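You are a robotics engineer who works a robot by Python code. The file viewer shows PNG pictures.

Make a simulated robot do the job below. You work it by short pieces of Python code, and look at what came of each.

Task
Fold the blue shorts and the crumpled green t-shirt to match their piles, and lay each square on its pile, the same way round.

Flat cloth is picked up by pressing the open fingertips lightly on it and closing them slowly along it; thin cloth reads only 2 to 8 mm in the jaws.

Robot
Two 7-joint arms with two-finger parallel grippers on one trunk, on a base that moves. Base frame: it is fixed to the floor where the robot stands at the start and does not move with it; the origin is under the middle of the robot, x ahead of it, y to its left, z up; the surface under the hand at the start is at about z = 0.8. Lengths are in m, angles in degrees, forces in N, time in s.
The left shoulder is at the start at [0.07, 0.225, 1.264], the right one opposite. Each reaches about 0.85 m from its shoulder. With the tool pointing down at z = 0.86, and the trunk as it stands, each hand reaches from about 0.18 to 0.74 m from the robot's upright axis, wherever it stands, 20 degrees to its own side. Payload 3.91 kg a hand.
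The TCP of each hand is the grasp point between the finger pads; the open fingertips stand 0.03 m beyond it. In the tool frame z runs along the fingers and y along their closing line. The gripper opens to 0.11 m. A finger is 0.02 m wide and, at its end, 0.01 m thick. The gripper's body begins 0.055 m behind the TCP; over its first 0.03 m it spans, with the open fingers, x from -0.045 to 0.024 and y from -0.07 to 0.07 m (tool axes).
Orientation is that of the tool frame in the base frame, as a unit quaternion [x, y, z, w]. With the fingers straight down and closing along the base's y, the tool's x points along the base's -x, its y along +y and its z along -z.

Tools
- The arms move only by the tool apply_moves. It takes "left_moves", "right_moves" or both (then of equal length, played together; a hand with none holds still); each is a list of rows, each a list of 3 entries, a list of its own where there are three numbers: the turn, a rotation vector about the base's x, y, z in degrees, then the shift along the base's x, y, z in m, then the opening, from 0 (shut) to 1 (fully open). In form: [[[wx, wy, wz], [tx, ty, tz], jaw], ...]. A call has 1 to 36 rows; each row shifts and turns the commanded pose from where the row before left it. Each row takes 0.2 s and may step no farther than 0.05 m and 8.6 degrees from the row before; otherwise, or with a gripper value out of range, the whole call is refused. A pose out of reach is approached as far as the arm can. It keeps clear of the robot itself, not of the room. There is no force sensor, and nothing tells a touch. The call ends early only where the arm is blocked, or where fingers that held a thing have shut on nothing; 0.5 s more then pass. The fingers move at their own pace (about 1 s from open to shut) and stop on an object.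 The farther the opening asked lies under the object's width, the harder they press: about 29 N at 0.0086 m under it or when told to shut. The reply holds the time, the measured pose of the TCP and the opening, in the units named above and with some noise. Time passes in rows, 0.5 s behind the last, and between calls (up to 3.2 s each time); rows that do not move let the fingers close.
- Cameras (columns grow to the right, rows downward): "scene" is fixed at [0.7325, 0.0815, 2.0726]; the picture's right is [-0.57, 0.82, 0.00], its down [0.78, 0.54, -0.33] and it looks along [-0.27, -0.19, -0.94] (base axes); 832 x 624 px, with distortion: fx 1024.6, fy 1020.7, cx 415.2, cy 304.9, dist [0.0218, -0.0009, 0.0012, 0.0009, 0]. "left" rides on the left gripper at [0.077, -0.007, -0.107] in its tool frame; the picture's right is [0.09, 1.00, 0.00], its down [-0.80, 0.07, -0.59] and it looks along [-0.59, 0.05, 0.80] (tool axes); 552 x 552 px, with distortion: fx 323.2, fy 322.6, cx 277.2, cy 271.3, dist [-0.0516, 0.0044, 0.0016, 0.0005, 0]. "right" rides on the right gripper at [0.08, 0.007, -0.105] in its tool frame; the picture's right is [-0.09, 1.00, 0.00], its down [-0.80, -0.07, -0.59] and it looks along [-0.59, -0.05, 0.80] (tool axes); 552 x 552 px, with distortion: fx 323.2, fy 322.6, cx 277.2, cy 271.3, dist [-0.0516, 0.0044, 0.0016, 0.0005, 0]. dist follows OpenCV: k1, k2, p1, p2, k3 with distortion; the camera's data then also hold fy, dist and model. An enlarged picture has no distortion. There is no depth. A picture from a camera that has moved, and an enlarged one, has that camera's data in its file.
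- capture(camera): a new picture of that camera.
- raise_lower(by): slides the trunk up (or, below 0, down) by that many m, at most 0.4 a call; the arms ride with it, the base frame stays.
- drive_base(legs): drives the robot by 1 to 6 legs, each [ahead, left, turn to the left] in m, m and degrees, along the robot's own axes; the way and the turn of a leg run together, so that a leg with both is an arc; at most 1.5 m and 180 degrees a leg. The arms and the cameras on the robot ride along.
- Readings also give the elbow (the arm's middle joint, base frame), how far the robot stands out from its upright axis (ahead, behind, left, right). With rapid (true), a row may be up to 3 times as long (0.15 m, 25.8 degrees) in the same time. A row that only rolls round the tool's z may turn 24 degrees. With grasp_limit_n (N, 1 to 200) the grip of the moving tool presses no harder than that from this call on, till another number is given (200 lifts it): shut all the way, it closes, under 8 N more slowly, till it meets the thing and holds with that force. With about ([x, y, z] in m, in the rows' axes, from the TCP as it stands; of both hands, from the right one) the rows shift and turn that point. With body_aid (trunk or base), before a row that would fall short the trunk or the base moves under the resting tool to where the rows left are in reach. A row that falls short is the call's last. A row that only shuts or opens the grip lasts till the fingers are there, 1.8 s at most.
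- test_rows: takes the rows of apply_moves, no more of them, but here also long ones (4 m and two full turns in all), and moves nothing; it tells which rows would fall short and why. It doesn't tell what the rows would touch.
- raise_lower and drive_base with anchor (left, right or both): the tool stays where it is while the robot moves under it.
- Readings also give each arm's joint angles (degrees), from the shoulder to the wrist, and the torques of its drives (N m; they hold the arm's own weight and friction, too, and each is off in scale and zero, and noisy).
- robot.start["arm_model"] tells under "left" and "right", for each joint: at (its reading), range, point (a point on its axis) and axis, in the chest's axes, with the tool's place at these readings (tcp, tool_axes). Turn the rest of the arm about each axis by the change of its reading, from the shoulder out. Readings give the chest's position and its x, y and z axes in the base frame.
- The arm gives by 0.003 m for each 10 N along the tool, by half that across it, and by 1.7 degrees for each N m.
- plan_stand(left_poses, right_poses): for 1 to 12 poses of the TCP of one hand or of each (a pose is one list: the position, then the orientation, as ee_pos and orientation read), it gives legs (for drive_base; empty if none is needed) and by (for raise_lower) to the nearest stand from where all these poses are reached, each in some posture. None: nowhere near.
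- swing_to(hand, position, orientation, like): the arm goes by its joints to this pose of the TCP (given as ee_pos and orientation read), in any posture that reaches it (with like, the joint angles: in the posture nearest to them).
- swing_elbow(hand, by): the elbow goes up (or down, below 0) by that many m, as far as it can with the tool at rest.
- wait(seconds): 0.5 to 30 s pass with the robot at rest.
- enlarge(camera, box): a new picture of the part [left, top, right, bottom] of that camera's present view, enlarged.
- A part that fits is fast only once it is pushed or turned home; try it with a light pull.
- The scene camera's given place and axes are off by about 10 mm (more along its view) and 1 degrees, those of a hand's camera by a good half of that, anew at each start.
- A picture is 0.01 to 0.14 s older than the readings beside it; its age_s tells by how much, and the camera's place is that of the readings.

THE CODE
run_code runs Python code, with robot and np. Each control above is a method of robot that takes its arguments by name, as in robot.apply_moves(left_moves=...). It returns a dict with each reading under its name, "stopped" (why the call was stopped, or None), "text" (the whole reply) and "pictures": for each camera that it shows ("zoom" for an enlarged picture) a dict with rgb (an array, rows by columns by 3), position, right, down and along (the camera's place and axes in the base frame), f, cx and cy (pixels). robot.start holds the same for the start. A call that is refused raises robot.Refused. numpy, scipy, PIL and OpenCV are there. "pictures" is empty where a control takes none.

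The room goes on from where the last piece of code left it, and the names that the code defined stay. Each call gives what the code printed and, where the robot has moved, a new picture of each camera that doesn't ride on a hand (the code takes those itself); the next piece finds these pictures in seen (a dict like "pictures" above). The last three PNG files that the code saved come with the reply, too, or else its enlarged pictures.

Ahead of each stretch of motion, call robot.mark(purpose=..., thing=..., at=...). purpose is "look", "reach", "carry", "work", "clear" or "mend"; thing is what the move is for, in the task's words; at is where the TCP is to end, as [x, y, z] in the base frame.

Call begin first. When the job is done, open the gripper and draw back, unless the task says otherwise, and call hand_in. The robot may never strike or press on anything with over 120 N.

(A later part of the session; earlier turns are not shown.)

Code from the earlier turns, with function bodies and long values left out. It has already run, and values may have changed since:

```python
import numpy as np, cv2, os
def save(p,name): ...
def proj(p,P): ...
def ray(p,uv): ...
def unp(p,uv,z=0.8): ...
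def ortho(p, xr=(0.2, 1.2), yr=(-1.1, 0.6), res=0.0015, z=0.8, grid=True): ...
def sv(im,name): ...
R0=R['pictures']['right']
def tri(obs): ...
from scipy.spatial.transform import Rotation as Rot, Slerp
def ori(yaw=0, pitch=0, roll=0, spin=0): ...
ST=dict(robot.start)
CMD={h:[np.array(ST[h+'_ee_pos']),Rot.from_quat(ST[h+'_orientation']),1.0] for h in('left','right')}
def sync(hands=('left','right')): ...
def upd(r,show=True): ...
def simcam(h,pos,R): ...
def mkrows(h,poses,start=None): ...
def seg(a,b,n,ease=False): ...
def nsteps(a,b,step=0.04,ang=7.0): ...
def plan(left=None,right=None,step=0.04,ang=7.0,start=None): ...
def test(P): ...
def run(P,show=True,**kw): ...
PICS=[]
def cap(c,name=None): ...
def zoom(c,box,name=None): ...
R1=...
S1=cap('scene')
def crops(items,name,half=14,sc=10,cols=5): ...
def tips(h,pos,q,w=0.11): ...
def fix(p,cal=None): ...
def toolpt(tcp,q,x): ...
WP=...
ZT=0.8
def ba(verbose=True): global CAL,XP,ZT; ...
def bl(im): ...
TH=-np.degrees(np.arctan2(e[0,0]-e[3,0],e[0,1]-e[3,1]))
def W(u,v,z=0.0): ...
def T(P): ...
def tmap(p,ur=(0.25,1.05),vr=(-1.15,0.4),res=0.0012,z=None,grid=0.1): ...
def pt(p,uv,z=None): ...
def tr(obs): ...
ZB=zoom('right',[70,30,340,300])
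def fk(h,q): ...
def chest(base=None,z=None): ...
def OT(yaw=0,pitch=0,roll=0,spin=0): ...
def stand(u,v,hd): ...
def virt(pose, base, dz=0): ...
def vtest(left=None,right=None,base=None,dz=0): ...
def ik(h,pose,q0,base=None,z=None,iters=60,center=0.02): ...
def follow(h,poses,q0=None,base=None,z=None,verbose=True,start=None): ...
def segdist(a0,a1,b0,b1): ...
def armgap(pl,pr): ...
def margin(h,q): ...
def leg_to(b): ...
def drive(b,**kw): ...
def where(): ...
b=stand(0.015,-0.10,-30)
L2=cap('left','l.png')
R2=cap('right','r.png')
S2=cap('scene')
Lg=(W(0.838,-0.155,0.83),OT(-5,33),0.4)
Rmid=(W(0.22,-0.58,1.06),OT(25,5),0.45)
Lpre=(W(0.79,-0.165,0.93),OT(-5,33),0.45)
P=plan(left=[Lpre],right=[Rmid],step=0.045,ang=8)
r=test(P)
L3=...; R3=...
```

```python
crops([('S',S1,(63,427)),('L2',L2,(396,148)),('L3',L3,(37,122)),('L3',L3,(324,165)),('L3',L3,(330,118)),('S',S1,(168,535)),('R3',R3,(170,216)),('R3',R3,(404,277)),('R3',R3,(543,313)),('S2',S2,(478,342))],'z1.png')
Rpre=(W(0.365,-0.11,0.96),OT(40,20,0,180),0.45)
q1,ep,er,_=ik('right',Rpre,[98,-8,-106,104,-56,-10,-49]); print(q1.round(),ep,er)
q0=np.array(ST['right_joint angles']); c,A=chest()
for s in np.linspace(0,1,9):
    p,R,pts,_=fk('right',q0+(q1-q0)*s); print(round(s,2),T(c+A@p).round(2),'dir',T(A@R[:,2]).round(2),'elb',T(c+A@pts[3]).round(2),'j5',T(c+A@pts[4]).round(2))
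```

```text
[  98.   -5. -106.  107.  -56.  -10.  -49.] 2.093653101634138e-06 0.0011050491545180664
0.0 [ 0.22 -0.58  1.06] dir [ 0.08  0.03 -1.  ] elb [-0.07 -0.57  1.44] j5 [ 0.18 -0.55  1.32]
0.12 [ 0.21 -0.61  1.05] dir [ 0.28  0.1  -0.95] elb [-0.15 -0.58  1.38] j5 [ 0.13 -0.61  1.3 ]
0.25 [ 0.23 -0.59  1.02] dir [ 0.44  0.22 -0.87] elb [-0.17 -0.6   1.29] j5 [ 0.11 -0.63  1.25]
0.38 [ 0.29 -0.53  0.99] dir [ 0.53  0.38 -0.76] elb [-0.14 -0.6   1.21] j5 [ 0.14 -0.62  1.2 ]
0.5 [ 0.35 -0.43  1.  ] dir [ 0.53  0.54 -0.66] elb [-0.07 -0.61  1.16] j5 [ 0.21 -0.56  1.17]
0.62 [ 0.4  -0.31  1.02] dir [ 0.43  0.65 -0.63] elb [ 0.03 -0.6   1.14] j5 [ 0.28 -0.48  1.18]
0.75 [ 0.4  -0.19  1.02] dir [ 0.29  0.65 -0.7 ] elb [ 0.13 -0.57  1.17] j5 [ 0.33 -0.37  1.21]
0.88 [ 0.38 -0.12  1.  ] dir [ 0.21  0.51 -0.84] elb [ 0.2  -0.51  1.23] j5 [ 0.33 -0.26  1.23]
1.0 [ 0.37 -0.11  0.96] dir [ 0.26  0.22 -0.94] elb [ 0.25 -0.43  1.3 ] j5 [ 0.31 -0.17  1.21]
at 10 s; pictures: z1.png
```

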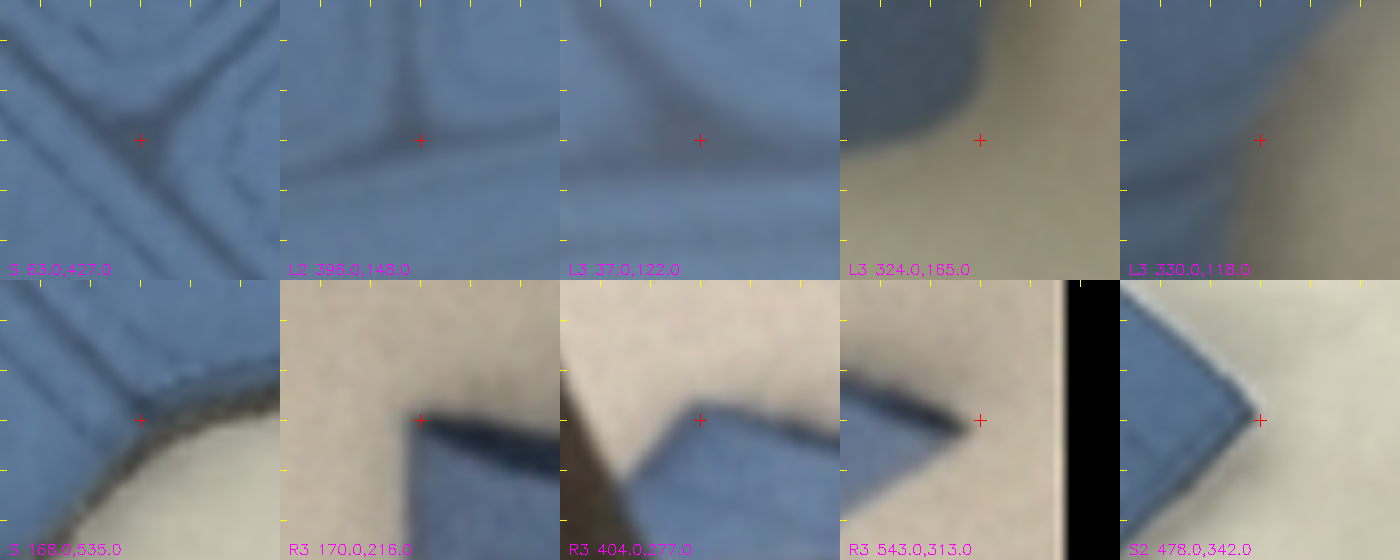

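```python
WP['T']=([(S1,(63,427)),(L2,(394.8,147.7)),(L3,(36.5,122))],0.004)
WP['wn']=([(S1,(168,534)),(L3,(328.5,118.5))],None)
WP['h3'][0].append((R3,(169,215.5))); WP['h2'][0].append((R3,(403.5,275)))
WP['h0']=([(S2,(478,341)),(R3,(542,314))],0.004)
ba(); print({n:T(XP[n]).round(4).tolist() for n in XP})
robot.mark(purpose='reach',thing='blue shorts',at=W(0.39,-0.05,0.83).tolist())
r=robot.swing_to(hand='right',position=Rpre[0].tolist(),orientation=Rpre[1].as_quat().tolist(),like=q1.tolist()); upd(r); sync(('right',)); where()
R4=cap('right','r.png')
```

```text
wl [ 0.8249 -0.2727  0.8083] [[-0.0, 0.5], [0.6, -0.9], [-0.6, 0.1]]
nl [ 0.5509 -0.1492  0.8036] [[0.2, -0.8], [0.2, 0.7]]
h1 [ 0.3162 -0.4388  0.805 ] [[0.3, -0.5], [0.1, 0.3]]
h2 [ 0.3249 -0.3733  0.8042] [[-0.3, -0.1], [0.4, -0.4], [-0.4, 0.6]]
h3 [ 0.278  -0.7209  0.8058] [[0.3, 0.6], [-0.1, -0.2], [-0.4, 0.1]]
nr [ 0.4702 -0.7166  0.8045] [[0.0, -0.0], [0.0, 0.0]]
cr [ 0.5063 -0.4308  0.8041] [[-0.5, -0.2], [0.5, -0.1]]
bp [ 0.3918 -0.8052  0.8272] [[0.2, -0.4], [0.7, 0.3], [-0.4, 0.4]]
gp [ 0.707  -0.0165  0.8542] [[-0.6, 0.3], [-0.1, 1.2], [0.6, -0.9]]
T [ 0.755  -0.4667  0.8065] [[-0.2, -0.2], [-0.0, 0.4], [0.2, -0.4]]
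wn [ 0.7844 -0.2688  0.8054] [[1.4, 0.6], [-0.7, 0.3]]
h0 [ 0.3628 -0.091   0.807 ] [[-0.1, 0.3], [-0.0, -0.6]]
tip [-1.  1.] tip [-0.5 -0.2] tip [-0.2 -0.4] tip [-0.  -1.6] tip [-0.1  0.9] tip [-0.7 -1.1] tip [0.3 1. ] tip [-0.1  0.2] scr [0.1 0.4] scr [ 0.5 -0.2] scr [-0.2  0.6] scr [-0.5 -0.1] scr [ 0.1 -0. ] scr [-0.3  0. ] scr [ 0.6 -0.6] scr [ 0.9 -0.6] sp [1.7 2.2] sp [-1.4 -0.8] 
ZT 0.8016 +- 0.0015 [ 0.023   0.0258  0.0471 -0.0632]
scene [-0.0025  0.0033 -0.0151] [ 0.7  -0.5   0.44]
left [ 0.0069 -0.0077 -0.0019] [ 0.49 -0.2  -0.28]
right [ 0.0027  0.0093 -0.0045] [ 0.06 -0.05 -0.09]
{'wl': [0.8591, -0.1297, 0.8083], 'nl': [0.5682, -0.0541, 0.8036], 'h1': [0.3857, -0.3792, 0.805], 'h2': [0.3832, -0.3131, 0.8042], 'h3': [0.3956, -0.6637, 0.8058], 'nr': [0.5843, -0.627, 0.8045], 'cr': [0.5717, -0.3392, 0.8041], 'bp': [0.522, -0.7276, 0.8272], 'gp': [0.6997, 0.103, 0.8542], 'T': [0.8229, -0.3326, 0.8065], 'wn': [0.8185, -0.1326, 0.8054], 'h0': [0.3729, -0.0285, 0.807]}
t 15.5 stopped None base [-0.0016, -0.1033, -39.4] chest [0.0037, -0.1043, 1.2637]
  left [0.752, -0.2945, 0.9297] [0.124, 0.95, -0.04, 0.282] w 0.0494 q [92.2, 34.9, -117.2, 63.3, -48.0, -14.5, 145.0] elb [0.493, -0.015, 1.264]
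  right [0.3411, -0.1704, 0.9605] [0.951, 0.258, 0.165, -0.046] w 0.049 q [98.0, -5.7, -105.5, 107.0, -57.4, -10.5, -48.7] elb [0.167, -0.47, 1.3]
left [ 0.7909 -0.1634  0.9297] cmd [ 0.79  -0.165  0.93 ] w 0.0494 elb [0.49 0.07 1.26] tq [19.19, 0.17, 7.27, -2.37, 0.7, -0.4, -0.04]
right [ 0.365  -0.1104  0.9605] cmd [ 0.365  -0.1104  0.9605] w 0.049 elb [ 0.24 -0.44  1.3 ] tq [11.63, 2.29, 8.83, -0.2, 0.43, -0.39, 0.15]
at 15 s; pictures: scene, r.png
```

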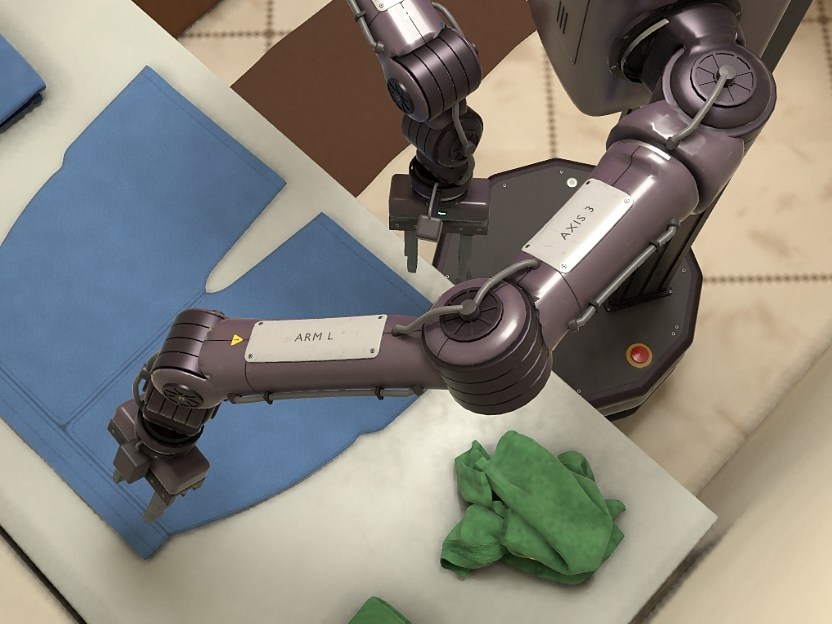

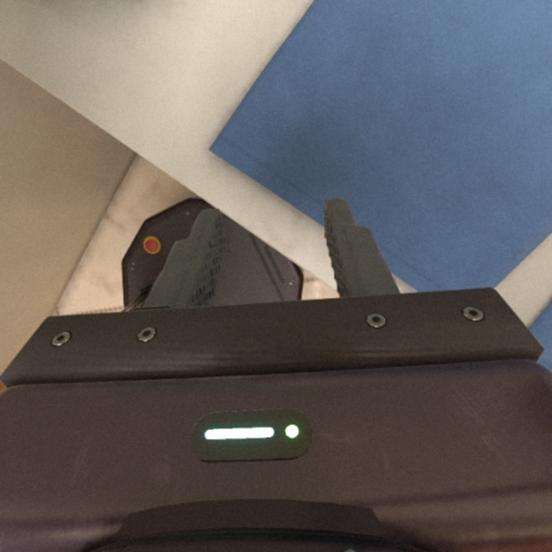

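```python
print('hem corner',tr([(R4,(209.5,150)),(S2,(478,341)),(R3,(542,314))]))
def tippose(u,v,z,R,jaw):
    # TCP pose that puts the lowest edge of the fingertips at (u,v,z)
    ex=R.apply([1,0,0]); x=0.0 if abs(ex[2])<0.03 else -0.009*np.sign(ex[2])
    return (W(u,v,z)-R.apply([x,0,0.03]),R,jaw)
def tipnow(h):
    R=Rot.from_quat(ST[h+'_orientation']); ex=R.apply([1,0,0]); x=0.0 if abs(ex[2])<0.03 else -0.009*np.sign(ex[2])
    return T(np.array(ST[h+'_ee_pos'])+R.apply([x,0,0.03])).round(4)
J=0.04/0.11
RL=OT(0,34); RR=OT(40,20,0,180)
Lw=[tippose(0.832,-0.158,0.82,RL,J),tippose(0.836,-0.158,0.8005,RL,J)]
Rw=[tippose(0.390,-0.056,0.82,RR,J),tippose(0.392,-0.056,0.8005,RR,J)]
P=plan(left=Lw,right=Rw,step=[0.035,0.007]); r=test(P)
if 'every row is in reach' in r['text']:
    run(P); where(); print(tipnow('left'),tipnow('right'))
    a=cap('left'); b=cap('right'); sv(np.hstack([a['rgb'],b['rgb']]),'z1.png')
```

```text
hem corner (array([ 0.3731, -0.0298,  0.808 ]), [[-1.9, -1.0], [-0.9, -0.6], [-0.3, -0.3]])
every row is in reach
t 17.3 stopped None base [-0.0016, -0.1033, -39.4] chest [0.0018, -0.1038, 1.2648]
  left [0.7895, -0.2951, 0.8329] [0.082, 0.953, -0.027, 0.292] w 0.0405 q [75.5, 19.5, -117.3, 30.1, -38.3, -7.1, 141.3] elb [0.462, -0.085, 1.184]
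  right [0.3747, -0.1216, 0.8339] [0.95, 0.257, 0.173, -0.045] w 0.0403 q [74.3, -15.9, -112.5, 82.6, -50.9, -22.3, -66.4] elb [0.181, -0.415, 1.181]
left [ 0.828  -0.1577  0.8329] cmd [ 0.8267 -0.158   0.8304] w 0.0405 elb [ 0.47 -0.01  1.18] tq [17.71, 0.99, 3.07, -2.48, 0.64, -0.06, -0.03]
right [ 0.3898 -0.0566  0.8339] cmd [ 0.3906 -0.0572  0.8318] w 0.0403 elb [ 0.25 -0.38  1.18] tq [10.06, -1.89, 6.7, 1.34, 0.11, 0.06, 0.05]
[ 0.8373 -0.1578  0.803 ] [ 0.3915 -0.0554  0.8027]
at 17 s; pictures: scene, z1.png
```

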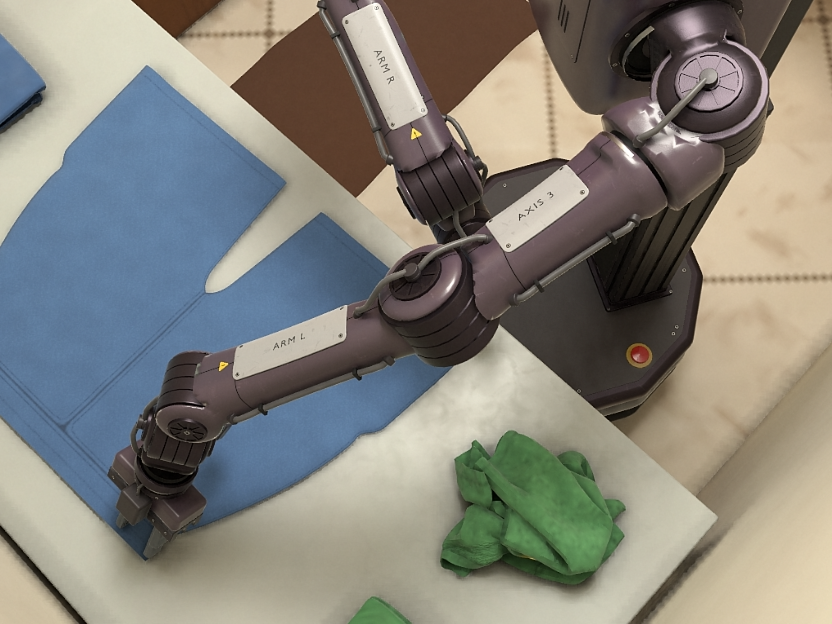

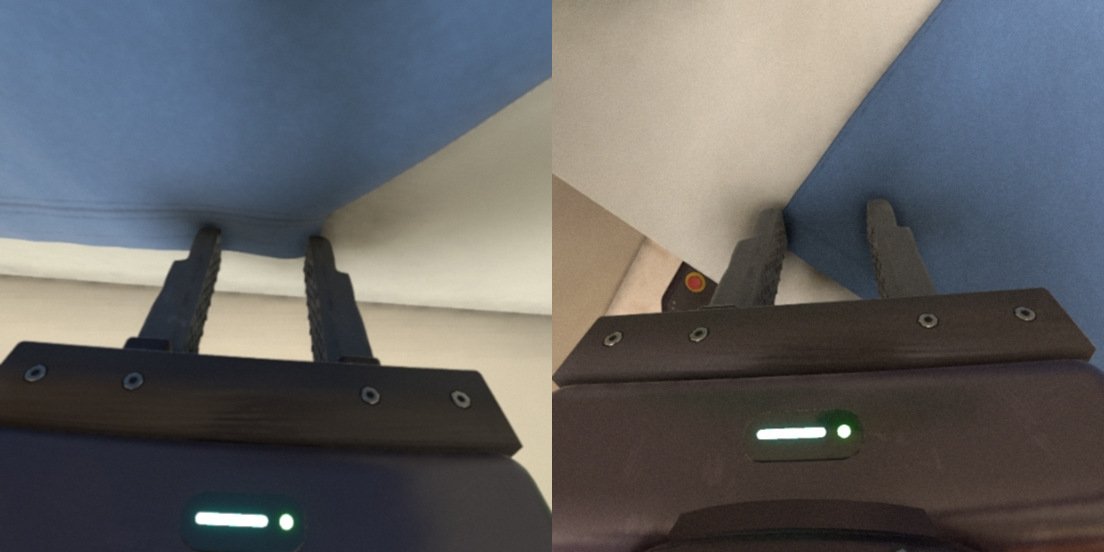

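```python
def pinch(hands,step=0.007,**kw):
    w0=max(CMD[h][2] for h in hands)*0.11; n=max(1,int(round((w0-0.014)/step)))
    P={h:[(CMD[h][0],CMD[h][1],(CMD[h][2]*0.11*(1-i/n)+0.014*i/n)/0.11) for i in range(1,n+1)]+[(CMD[h][0],CMD[h][1],0.0)] for h in hands}
    return run(P,**kw)
def hands(name='z1.png',box=None):
    if box is None: a=cap('left'); b=cap('right')
    else: a=zoom('left',box); b=zoom('right',box)
    sv(np.hstack([a['rgb'],b['rgb']]),name); return a,b
pinch(('left','right')); where(); _=hands(box=[150,110,390,350])
```

```text
t 24.2 stopped None base [-0.0016, -0.1033, -39.4] chest [0.0021, -0.1042, 1.2645]
  left [0.7893, -0.296, 0.833] [0.081, 0.952, -0.03, 0.293] w 0.0087 q [75.6, 19.9, -117.1, 30.8, -38.2, -7.4, 141.2] elb [0.463, -0.083, 1.184]
  right [0.3762, -0.122, 0.8338] [0.951, 0.255, 0.172, -0.043] w 0.0023 q [74.3, -16.2, -112.4, 82.2, -51.3, -22.3, -66.1] elb [0.182, -0.414, 1.181]
left [ 0.8279 -0.1586  0.833 ] cmd [ 0.8267 -0.158   0.8304] w 0.0087 elb [ 0.47 -0.    1.18] tq [17.13, 2.56, 1.96, -3.45, 0.26, -0.45, -0.11]
right [ 0.3914 -0.0568  0.8338] cmd [ 0.3906 -0.0572  0.8318] w 0.0023 elb [ 0.25 -0.38  1.18] tq [8.72, -2.82, 5.82, 2.2, 0.02, 0.23, 0.14]
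at 24 s; pictures: scene, z1.png
```

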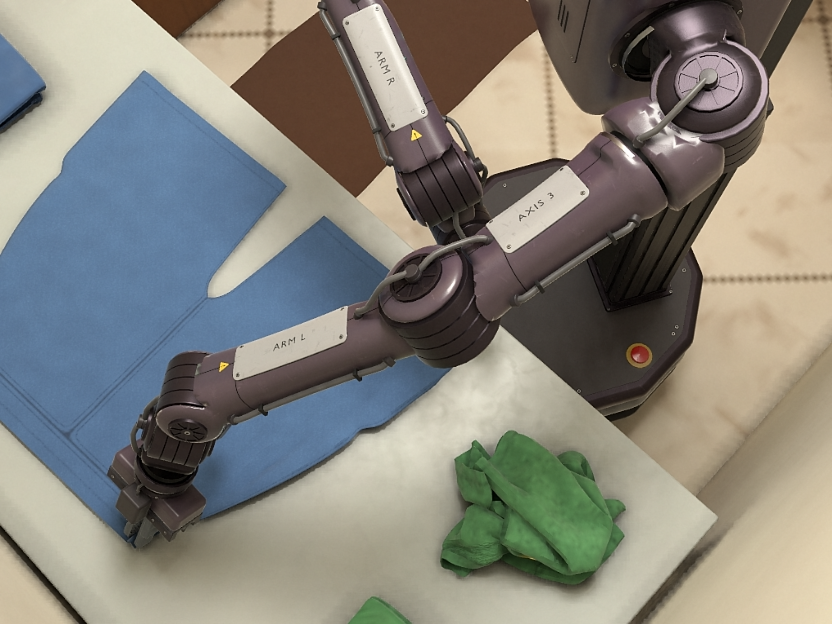

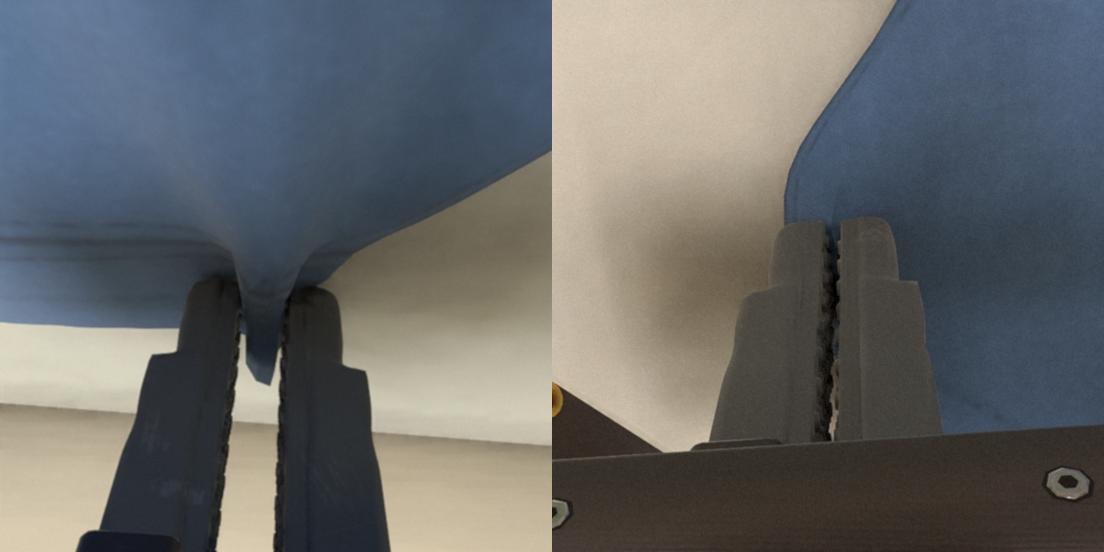

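```python
robot.mark(purpose='work',thing='blue shorts',at=W(0.39,-0.08,0.89).tolist())
Lw=[tippose(0.836,-0.168,0.845,RL,0)]; Rw=[tippose(0.392,-0.068,0.855,RR,0)]
run(plan(left=Lw,right=Rw,step=0.02)); where(); _=hands()
```

```text
t 25.3 stopped None base [-0.0016, -0.1033, -39.4] chest [0.004, -0.1045, 1.2644]
  left [0.7875, -0.3043, 0.8742] [0.082, 0.953, -0.027, 0.29] w 0.0084 q [81.2, 23.5, -114.9, 39.1, -43.4, -10.7, 141.7] elb [0.475, -0.0699, 1.213]
  right [0.3735, -0.1338, 0.8863] [0.951, 0.255, 0.169, -0.044] w 0.0021 q [79.8, -12.9, -106.2, 89.8, -58.2, -20.8, -61.5] elb [0.181, -0.434, 1.208]
left [ 0.8275 -0.1671  0.8742] cmd [ 0.8267 -0.168   0.8749] w 0.0084 elb [0.48 0.01 1.21] tq [20.87, 0.7, 5.36, -4.04, 0.95, -0.64, -0.05]
right [ 0.3907 -0.0689  0.8863] cmd [ 0.3906 -0.0692  0.8863] w 0.0021 elb [ 0.25 -0.4   1.21] tq [10.52, -2.5, 8.74, 2.02, 0.53, 0.1, 0.07]
at 26 s; pictures: scene, z1.png
```

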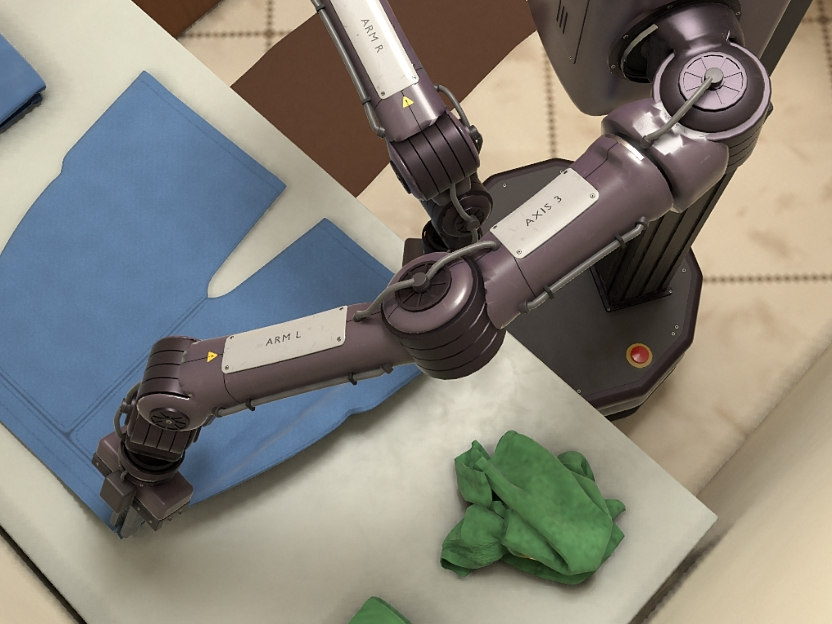

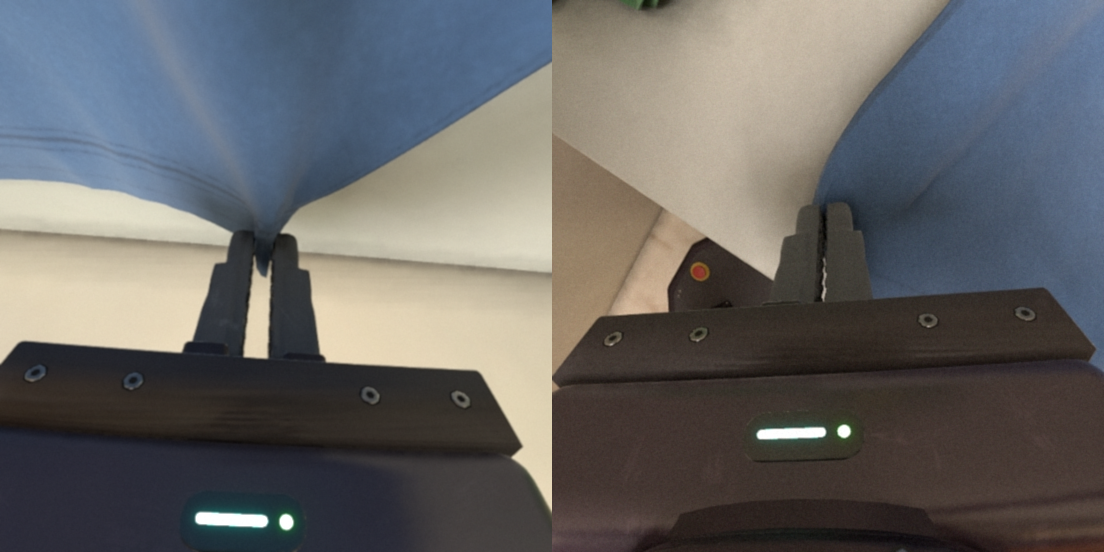

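```python
S3=cap('scene')
print('crotch',pt(S3,[[209,297]]),'T',pt(S3,[[67,436]]),'hem R outer',pt(S3,[[144.5,70]]),'hem R inner',pt(S3,[[286,187.5]]))
L_a=tippose(0.836,-0.20,0.89,OT(-8,34),0); R_a=tippose(0.398,-0.125,0.95,OT(15,15,0,180),0)
def ride(dth,ref0,ref1):
    # base pose after a rigid move that turns by dth and takes point ref0 to ref1 (table u,v)
    c=ST['robot x, y, heading']; Rz=Rot.from_euler('z',dth,degrees=True)
    f=lambda p: Rz.apply(np.array(p)-W(*ref0,0))+W(*ref1,0)
    b=f([c[0],c[1],0]); return [b[0],b[1],c[2]+dth],(lambda P:(f(P[0]),Rz*P[1],P[2]))
b2,mv=ride(20,(0.398,-0.125),(0.420,-0.435)); print('stand',T([b2[0],b2[1],0]).round(3),b2[2]-TH)
print([T(mv(p)[0]).round(3) for p in(L_a,R_a)])
print(vtest([L_a],[R_a]))
L_b=[tippose(0.845,-0.42,0.875,OT(6,37),0),tippose(0.848,-0.468,0.822,OT(2,38),0)]
R_b=[tippose(0.425,-0.53,0.92,OT(-5,12,0,180),0),tippose(0.43,-0.612,0.822,OT(-35,10,0,180),0)]
P={'left':[L_a]+[virt(p,b2) for p in L_b],'right':[R_a]+[virt(p,b2) for p in R_b]}; test(P)
_=follow('right',[mv(R_a)]+R_b,base=b2,z=1.264); _=follow('left',[mv(L_a)]+L_b,base=b2,z=1.264)
```

```text
crotch [[ 0.575  -0.3305  0.8046]] T [[ 0.8271 -0.3203  0.8046]] hem R outer [[ 0.4025 -0.6608  0.8046]] hem R inner [[ 0.3915 -0.3743  0.8046]]
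stand [ 0.053 -0.544  0.   ] -9.688256273015229
[array([ 0.848, -0.358,  0.92 ]), array([ 0.421, -0.434,  0.981])]
every row is in reach
every row is in reach
   right [ 0.42 -0.43  0.98] err 0.000 0.0 worst 0.000 [ 88. -10. -93.  94. -79. -15. -32.] elb [ 0.38 -0.76  1.25] j5 [ 0.38 -0.47  1.24]
   right [ 0.43 -0.53  0.95] err 0.000 0.0 worst 0.000 [  90.   -1. -100.  102.  -82.  -14.    8.] elb [ 0.38 -0.81  1.26] j5 [ 0.39 -0.52  1.21]
   right [ 0.43 -0.61  0.85] err 0.000 0.0 worst 0.000 [  81.    9. -110.   98.  -74.  -21.   25.] elb [ 0.37 -0.86  1.21] j5 [ 0.42 -0.59  1.11]
   left [ 0.85 -0.36  0.92] err 0.000 0.0 worst 0.000 [  85.   23. -114.   41.  -45.   -7.  135.] elb [ 0.45 -0.28  1.23] j5 [ 0.71 -0.38  1.14]
   left [ 0.83 -0.42  0.9 ] err 0.000 0.0 worst 0.000 [  84.   22. -113.   47.  -41.  -14.  135.] elb [ 0.46 -0.29  1.23] j5 [ 0.69 -0.42  1.12]
   left [ 0.84 -0.47  0.85] err 0.000 0.0 worst 0.000 [  75.   11. -112.   32.  -35.  -12.  129.] elb [ 0.45 -0.34  1.18] j5 [ 0.68 -0.46  1.06]
at 26 s; pictures: scene
```

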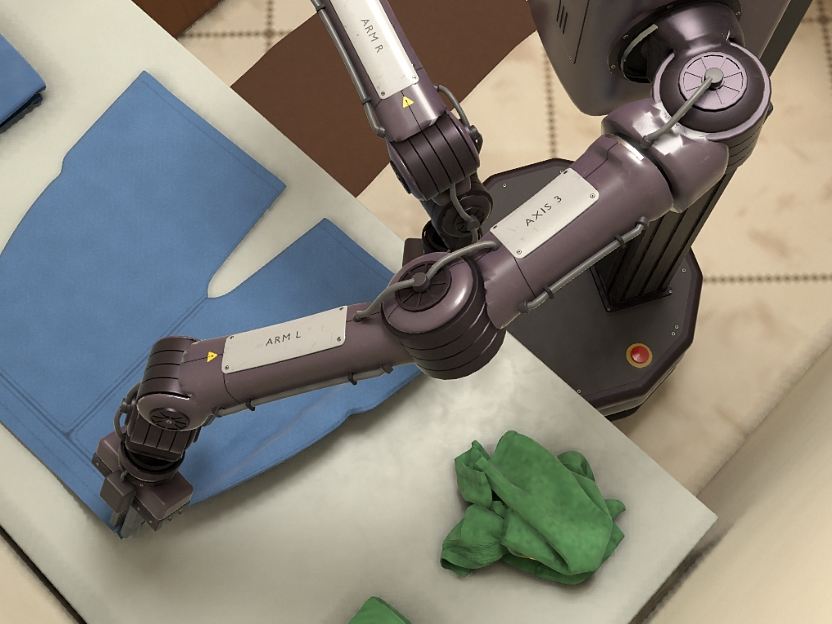

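```python
L_a=tippose(0.833,-0.20,0.895,OT(-8,34),0); R_a=tippose(0.398,-0.125,0.955,OT(15,15,0,180),0)
robot.mark(purpose='work',thing='blue shorts',at=W(0.43,-0.612,0.85).tolist())
r=run(plan(left=[L_a],right=[R_a],step=0.03),show=False); where()
if not r['stopped'] and ST['right_width']>0.001:
    drive(b2); where(); print(tipnow('left'),tipnow('right')); _=hands()
```

```text
left [ 0.8229 -0.1976  0.9256] cmd [ 0.8238 -0.1987  0.9249] w 0.0084 elb [0.49 0.02 1.25] tq [20.57, 0.24, 6.05, -3.99, 0.76, -0.5, 0.01]
right [ 0.3993 -0.1242  0.9863] cmd [ 0.3989 -0.1248  0.9863] w 0.0021 elb [ 0.25 -0.41  1.29] tq [11.34, 1.28, 8.96, -0.6, 0.24, -0.26, 0.14]
t 31.1 stopped None base [-0.0449, -0.551, -19.9] chest [-0.037, -0.5466, 1.2639]
  left [0.7687, -0.5029, 0.9254] [-0.017, 0.957, 0.005, 0.291] w 0.008 q [88.5, 25.0, -117.0, 46.4, -45.5, -8.0, 139.0] elb [0.399, -0.349, 1.248]
  right [0.3389, -0.5032, 0.9863] [0.968, 0.213, 0.13, -0.028] w 0.0021 q [96.0, -10.3, -98.0, 97.0, -73.3, -9.2, -27.8] elb [0.243, -0.812, 1.292]
stand [ 0.049 -0.551  0.   ] -10.2 out [0.78, 0.26, 0.41, 0.29]
left [ 0.8425 -0.366   0.9254] cmd [ 0.8425 -0.366   0.9254] w 0.008 elb [ 0.45 -0.28  1.25] tq [20.17, 0.83, 5.29, -2.88, 1.02, -0.5, -0.08]
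right [ 0.4189 -0.4388  0.9863] cmd [ 0.4189 -0.4388  0.9863] w 0.0021 elb [ 0.38 -0.76  1.29] tq [11.68, 0.34, 9.03, -0.86, 0.12, -0.17, 0.11]
[ 0.8516 -0.3642  0.8955] [ 0.4183 -0.4393  0.955 ]
at 31 s; pictures: scene, z1.png
```

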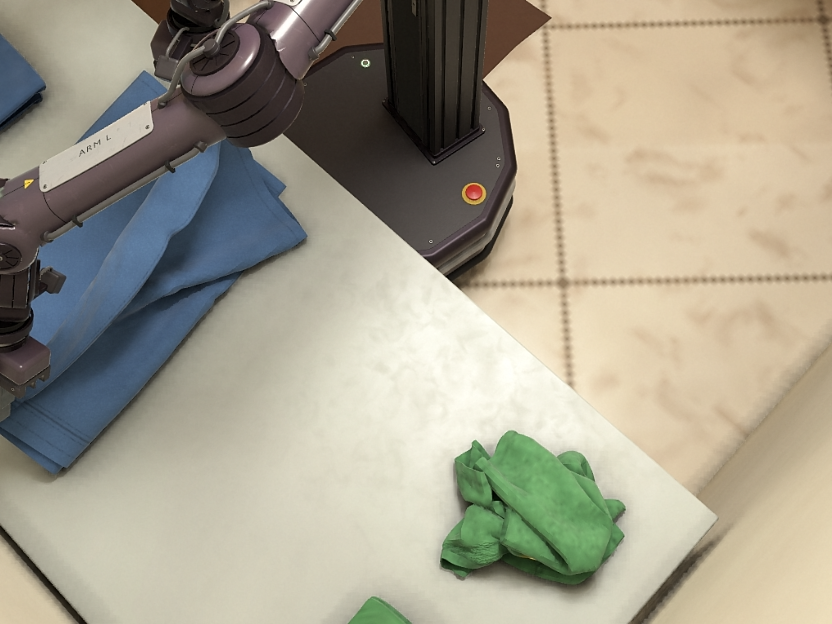

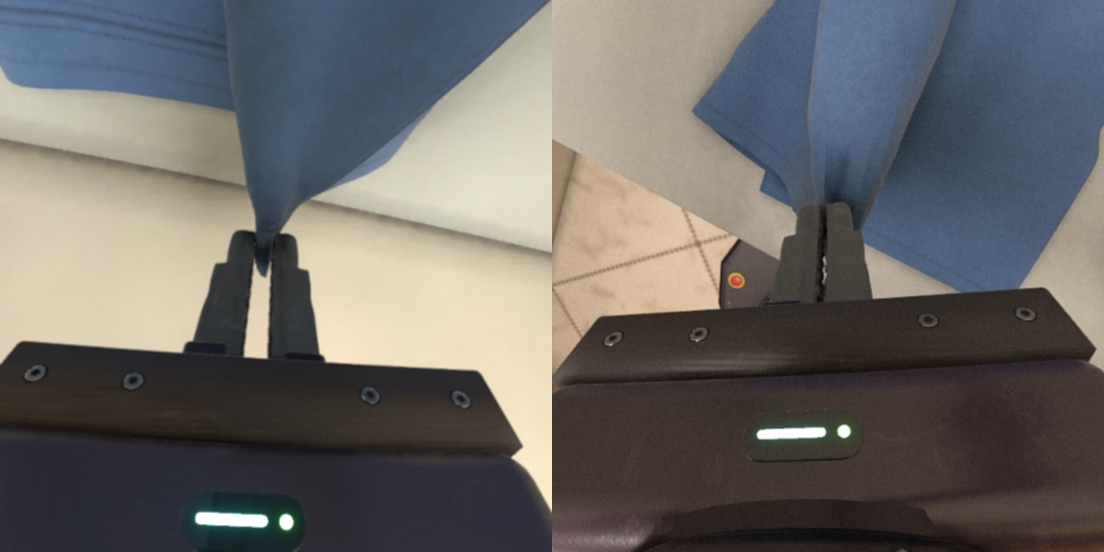

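```python
a,b=PICS[-2],PICS[-1]
print('waist R',pt(a,[[10,83]],0.81))
L_b=[tippose(0.847,-0.415,0.885,OT(6,37),0),tippose(0.848,-0.462,0.835,OT(2,38),0)]
R_b=[tippose(0.425,-0.53,0.935,OT(-5,12,0,180),0),tippose(0.428,-0.606,0.845,OT(-35,10,0,180),0)]
run(plan(left=L_b,right=R_b,step=0.03)); where(); print(tipnow('left'),tipnow('right')); a,b=hands()
S4=cap('scene'); sv(tmap(S4,ur=(0.3,0.95),vr=(-0.9,-0.15),res=0.0009,z=0.808,grid=0.05),'z2.png')
```

```text
waist R [[ 0.8836 -0.5145  0.81  ]]
t 34.5 stopped None base [-0.0449, -0.5511, -19.9] chest [-0.0373, -0.5471, 1.2625]
  left [0.7478, -0.597, 0.8653] [0.065, 0.944, -0.023, 0.324] w 0.0082 q [80.4, 14.5, -118.1, 39.9, -35.3, -10.9, 135.2] elb [0.39, -0.402, 1.204]
  right [0.3227, -0.6722, 0.8767] [0.921, -0.379, 0.081, 0.038] w 0.0021 q [93.6, 3.3, -117.5, 101.9, -68.5, -10.6, 32.8] elb [0.229, -0.883, 1.272]
left [ 0.8378 -0.4623  0.8653] cmd [ 0.8366 -0.4624  0.8642] w 0.0082 elb [ 0.45 -0.33  1.2 ] tq [20.76, 0.14, 4.88, -3.21, 1.09, -0.49, -0.01]
right [ 0.4315 -0.6081  0.8767] cmd [ 0.431  -0.6081  0.8761] w 0.0021 elb [ 0.37 -0.83  1.27] tq [13.55, 0.89, 7.59, 0.03, -0.4, -0.08, 0.07]
[ 0.8491 -0.462   0.8361] [ 0.4284 -0.6063  0.8456]
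at 35 s; pictures: scene, z1.png, z2.png
```

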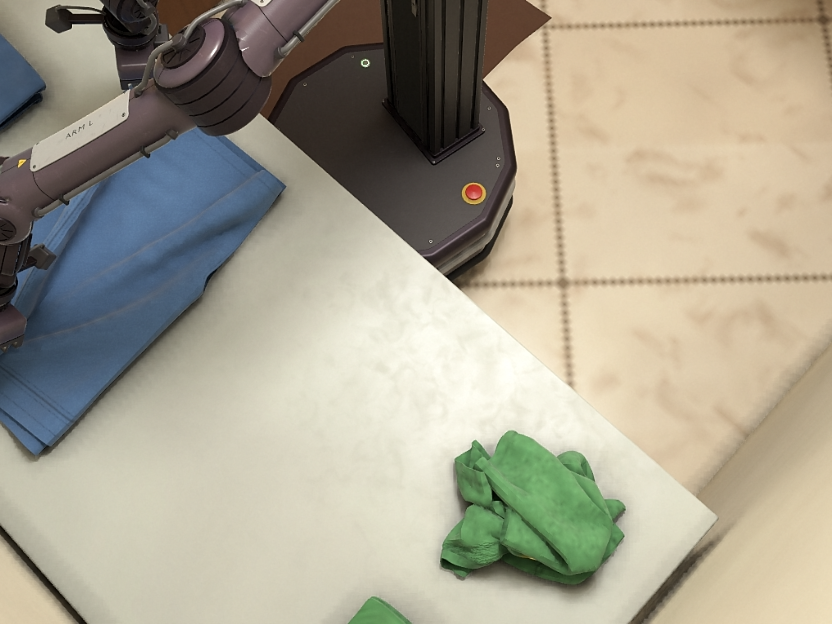

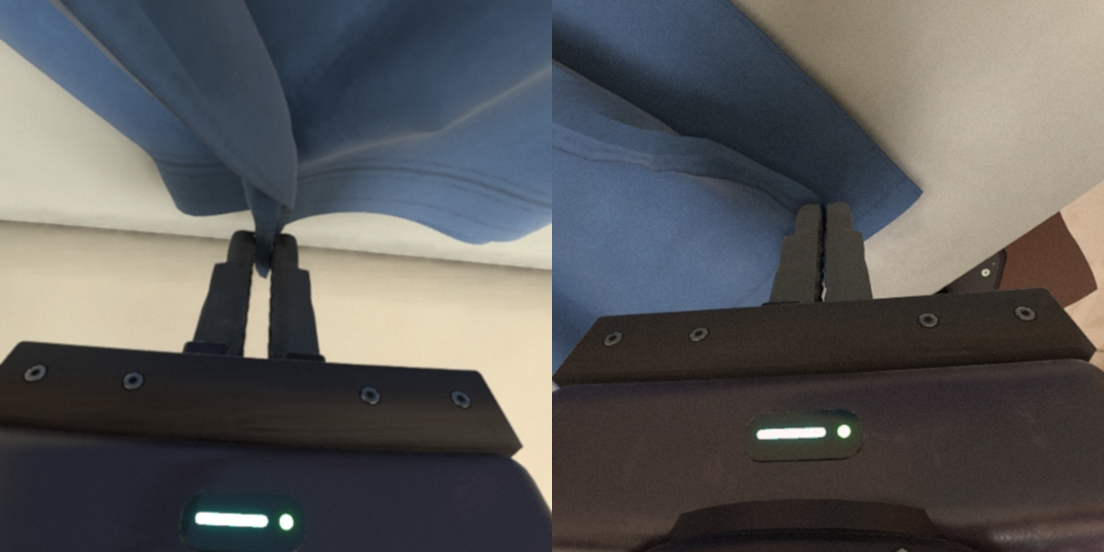

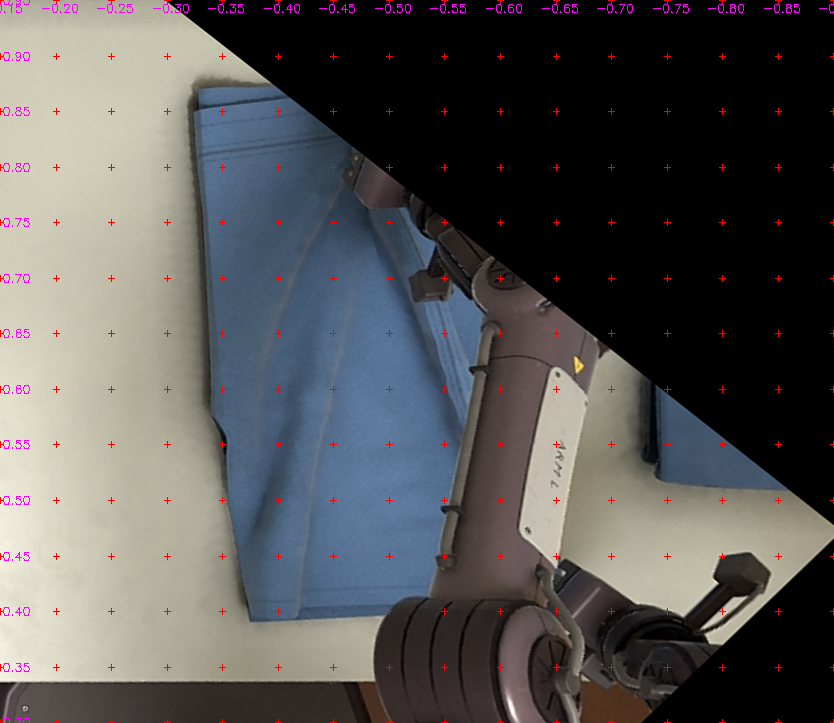

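```python
z=zoom('scene',[0,130,260,400],'z1.png')
a=zoom('left',[0,0,330,330]); b=zoom('right',[0,0,330,330]); sv(np.hstack([a['rgb'],b['rgb']]),'z2.png')
```

```text
at 35 s; pictures: z1.png, z2.png
```

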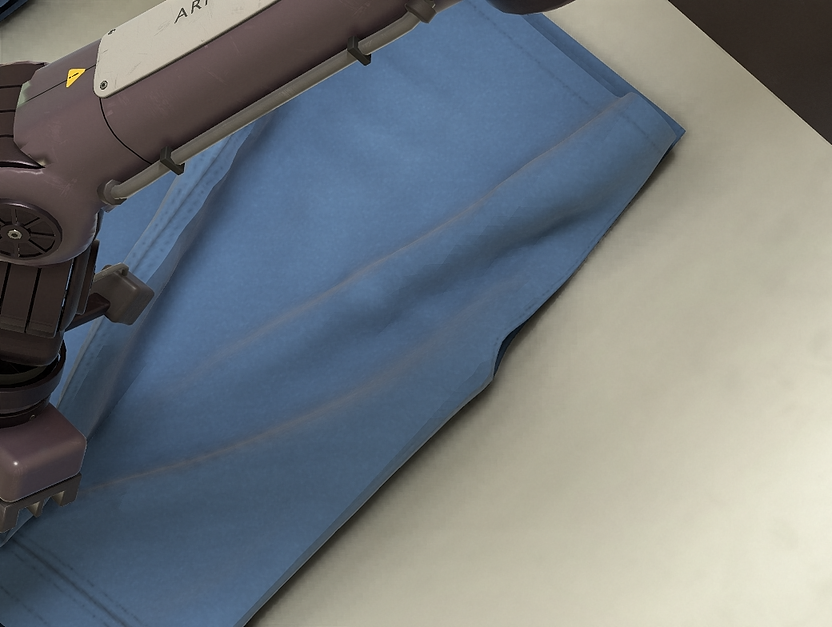

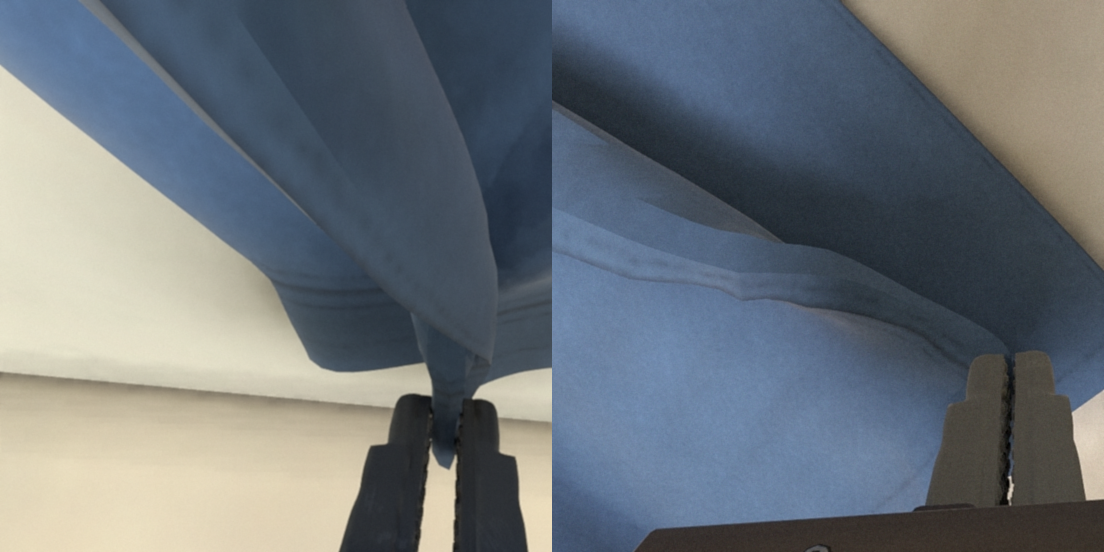

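```python
def tipc(u,v,z,R,jaw): return (W(u,v,z)-R.apply([0,0,0.03]),R,jaw)
# rough hull of the hand in tool axes, for clearance checks
HULL=np.array([[x,y,z] for x in(-0.045,0.024) for y in(-0.07,0.07) for z in(-0.055,-0.085)]+[[x,y,z] for x in(0.062,0.102) for y in(-0.028,0.028) for z in(-0.09,-0.13)]+[[x,y,-0.12] for x in(-0.055,0.055) for y in(-0.07,0.07)])
def hull(p): return T(np.array(p[0])+p[1].apply(HULL))
for pit,rol in((38,20),(42,25),(42,35),(35,40)):
    p=tipc(0.852,-0.478,0.828,OT(0,pit,rol),0)
    q=tipc(0.425,-0.625,0.826,OT(-25,5,40,180),0)
    print(pit,rol,hull(p)[:,2].min().round(3),hull(q)[:,2].min().round(3),vtest([p],[q]))
_=follow('right',[q])
```

```text
38 20 0.847 0.842 left hand would fall short: row 1 (row 1: the arm is stretched; short by 0.003 m and 2.0 degrees; the last pose is in reach with the trunk moved by -0.05 m; with body_aid the robot looks for a place from which the rows are in reach)
42 25 0.832 0.842 left hand would fall short: row 1 (row 1: the arm is stretched; short by 0.005 m and 4.0 degrees; the last pose is in reach with the trunk moved by -0.05 m; with body_aid the robot looks for a place from which the rows are in reach)
42 35 0.821 0.842 left hand would fall short: row 1 (row 1: the arm is stretched; short by 0.015 m and 14.0 degrees; the last pose is in reach with the trunk moved by -0.15 m; with body_aid the robot looks for a place from which the rows are in reach)
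35 40 0.83 0.842 left hand would fall short: row 1 (row 1: the arm is stretched; short by 0.022 m and 22.0 degrees; the last pose is in reach with the trunk moved by -0.25 m; with body_aid the robot looks for a place from which the rows are in reach)
   right [ 0.42 -0.64  0.85] err 0.000 0.0 worst 0.000 [  83.   44. -131.  117.   -7.  -15.  -26.] elb [ 0.26 -1.01  1.22] j5 [ 0.34 -0.8   1.05]
at 35 s; pictures: scene
```

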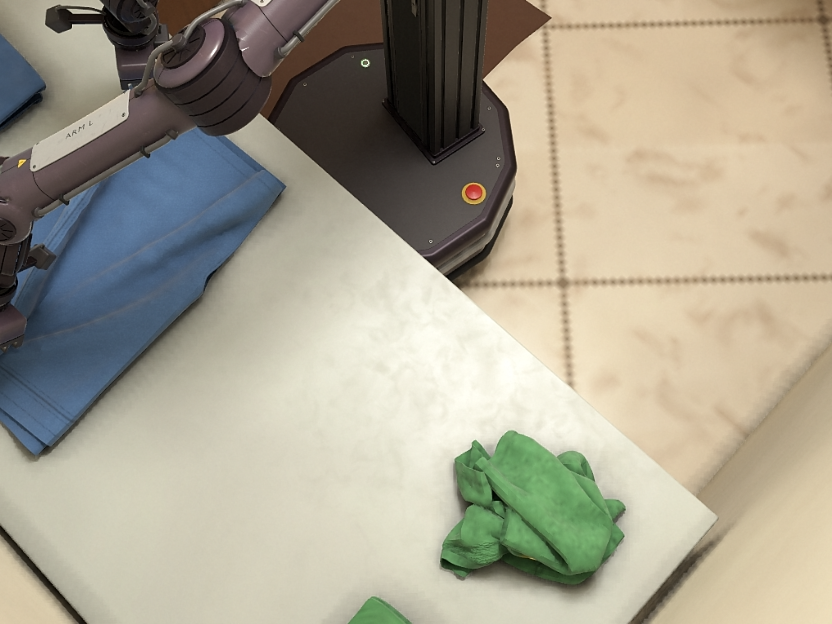

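```python
p=tipc(0.853,-0.473,0.826,OT(0,39,14),0); q=tipc(0.424,-0.630,0.822,OT(-25,6,28,180),0)
P=plan(left=[p],right=[q],step=0.01,ang=6); r=test(P)
if 'every row is in reach' in r['text']:
    run(P,show=False); where(); a,b=hands('z1.png')
    robot.mark(purpose='clear',thing='blue shorts',at=W(0.43,-0.64,0.92).tolist())
    Lw=[(p[0]+W(0,-0.008,0.003),p[1],0.3),(p[0]+W(-0.02,-0.03,0.03),p[1],0.4)]
    Rw=[(q[0]+W(0,-0.008,0.003),q[1],0.3),(q[0]+W(-0.01,-0.025,0.03),q[1],0.4)]
    Lw[0]=(p[0]+W(-0.003,-0.006,0.004),p[1],0.3)
    run(plan(left=Lw,right=Rw,step=[0.003,0.02])); where(); a,b=hands('z2.png')
```

```text
every row is in reach
left [ 0.837  -0.4819  0.8482] cmd [ 0.8347 -0.4803  0.8486] w 0.0082 elb [ 0.43 -0.42  1.16] tq [21.45, 0.22, 0.73, -0.11, 1.33, -0.4, -0.02]
right [ 0.4171 -0.6427  0.85  ] cmd [ 0.4155 -0.6416  0.8483] w 0.0021 elb [ 0.29 -0.99  1.24] tq [10.52, 1.05, 5.95, 3.6, 0.32, 0.34, 0.01]
t 38.8 stopped None base [-0.0449, -0.5511, -19.9] chest [-0.038, -0.5485, 1.2638]
  left [0.7176, -0.6406, 0.8789] [0.039, 0.936, 0.087, 0.338] w 0.0437 q [70.1, 6.7, -83.9, 32.8, -43.2, -44.3, 112.0] elb [0.37, -0.44, 1.164]
  right [0.287, -0.7255, 0.8788] [0.928, -0.278, 0.122, -0.216] w 0.0445 q [89.9, 44.5, -125.3, 123.7, -28.9, -21.7, -13.3] elb [0.09, -1.045, 1.252]
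left [ 0.8154 -0.5104  0.8789] cmd [ 0.8147 -0.5103  0.8786] w 0.0437 elb [ 0.44 -0.37  1.16] tq [19.9, -1.08, 4.52, 1.14, 0.94, -0.31, -0.02]
right [ 0.4053 -0.6667  0.8788] cmd [ 0.4055 -0.6666  0.8783] w 0.0445 elb [ 0.26 -1.01  1.25] tq [10.31, -0.26, 7.38, 2.53, 0.77, -0.22, 0.13]
at 39 s; pictures: scene, z1.png, z2.png
```

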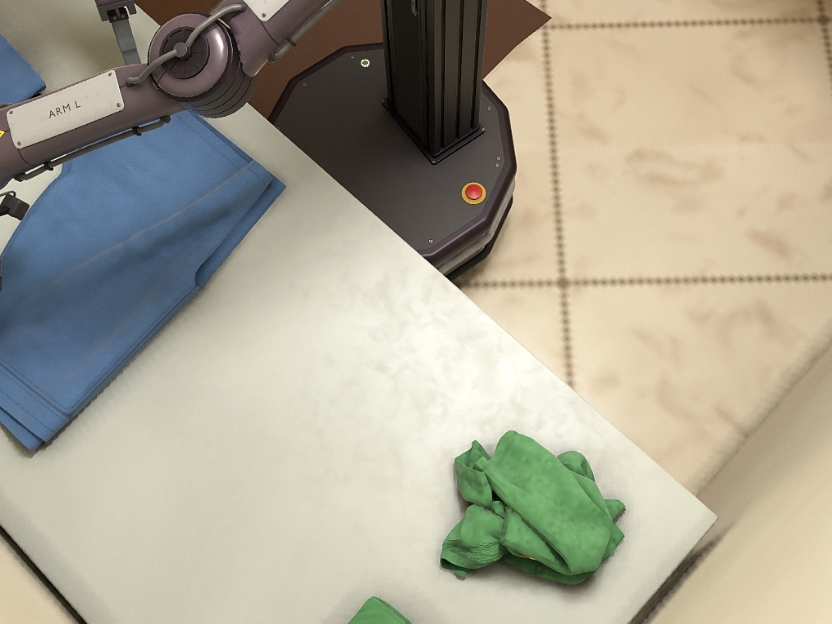

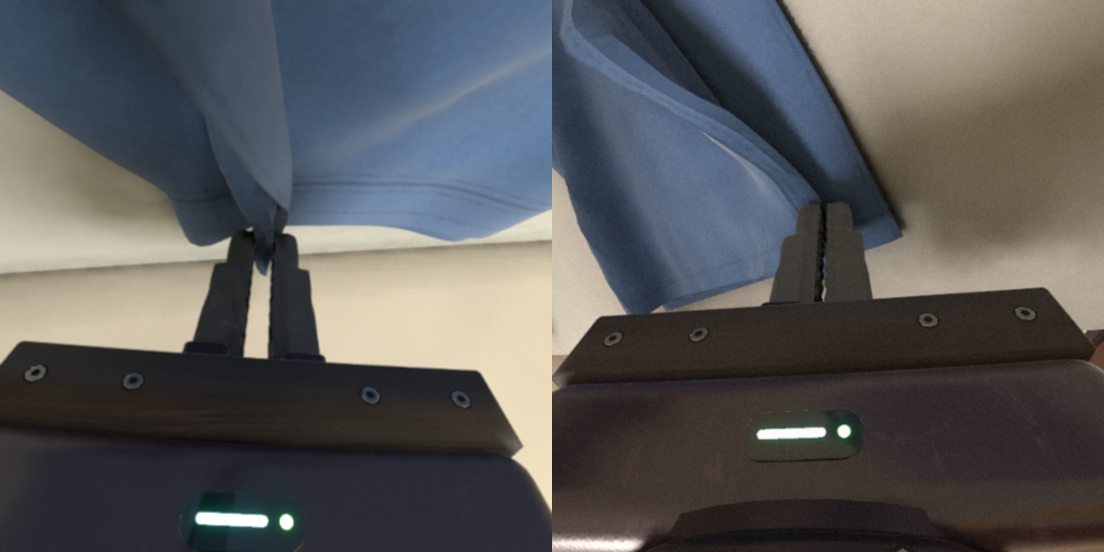

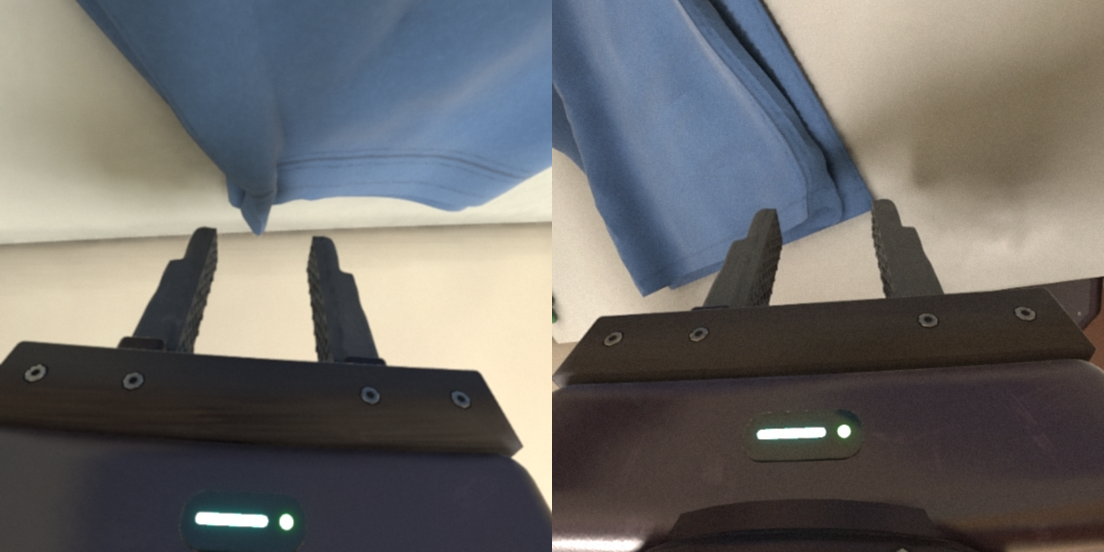

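```python
a=zoom('left',[150,80,370,300]); b=zoom('right',[130,20,370,260]); sv(np.hstack([a['rgb'],b['rgb']]),'z1.png')
S5=cap('scene'); sv(tmap(S5,ur=(0.3,0.95),vr=(-0.9,-0.15),res=0.0009,z=0.81,grid=0.05),'z2.png')
a=cap('left'); b=cap('right'); sv(np.hstack([tmap(a,ur=(0.6,0.95),vr=(-0.7,-0.28),res=0.0007,z=0.812,grid=0.05),tmap(b,ur=(0.3,0.65),vr=(-0.75,-0.3),res=0.0007,z=0.808,grid=0.05)]),'z3.png')
```

```text
Traceback (most recent call last):
  File "code32", line 4, in <module>
    a=cap('left'); b=cap('right'); sv(np.hstack([tmap(a,ur=(0.6,0.95),vr=(-0.7,-0.28),res=0.0007,z=0.812,grid=0.05),tmap(b,ur=(0.3,0.65),vr=(-0.75,-0.3),res=0.0007,z=0.808,grid=0.05)]),'z3.png')
                                      ~~~~~~~~~^^^^^^^^^^^^^^^^^^^^^^^^^^^^^^^^^^^^^^^^^^^^^^^^^^^^^^^^^^^^^^^^^^^^^^^^^^^^^^^^^^^^^^^^^^^^^^^^^^^^^^^^^^^^^^^^^^^^^^^^^^^^^^^^^^^^^^^^^
ValueError: all the input array dimensions except for the concatenation axis must match exactly, but along dimension 0, the array at index 0 has size 500 and the array at index 1 has size 501
at 39 s; pictures: z1.png, z2.png
```

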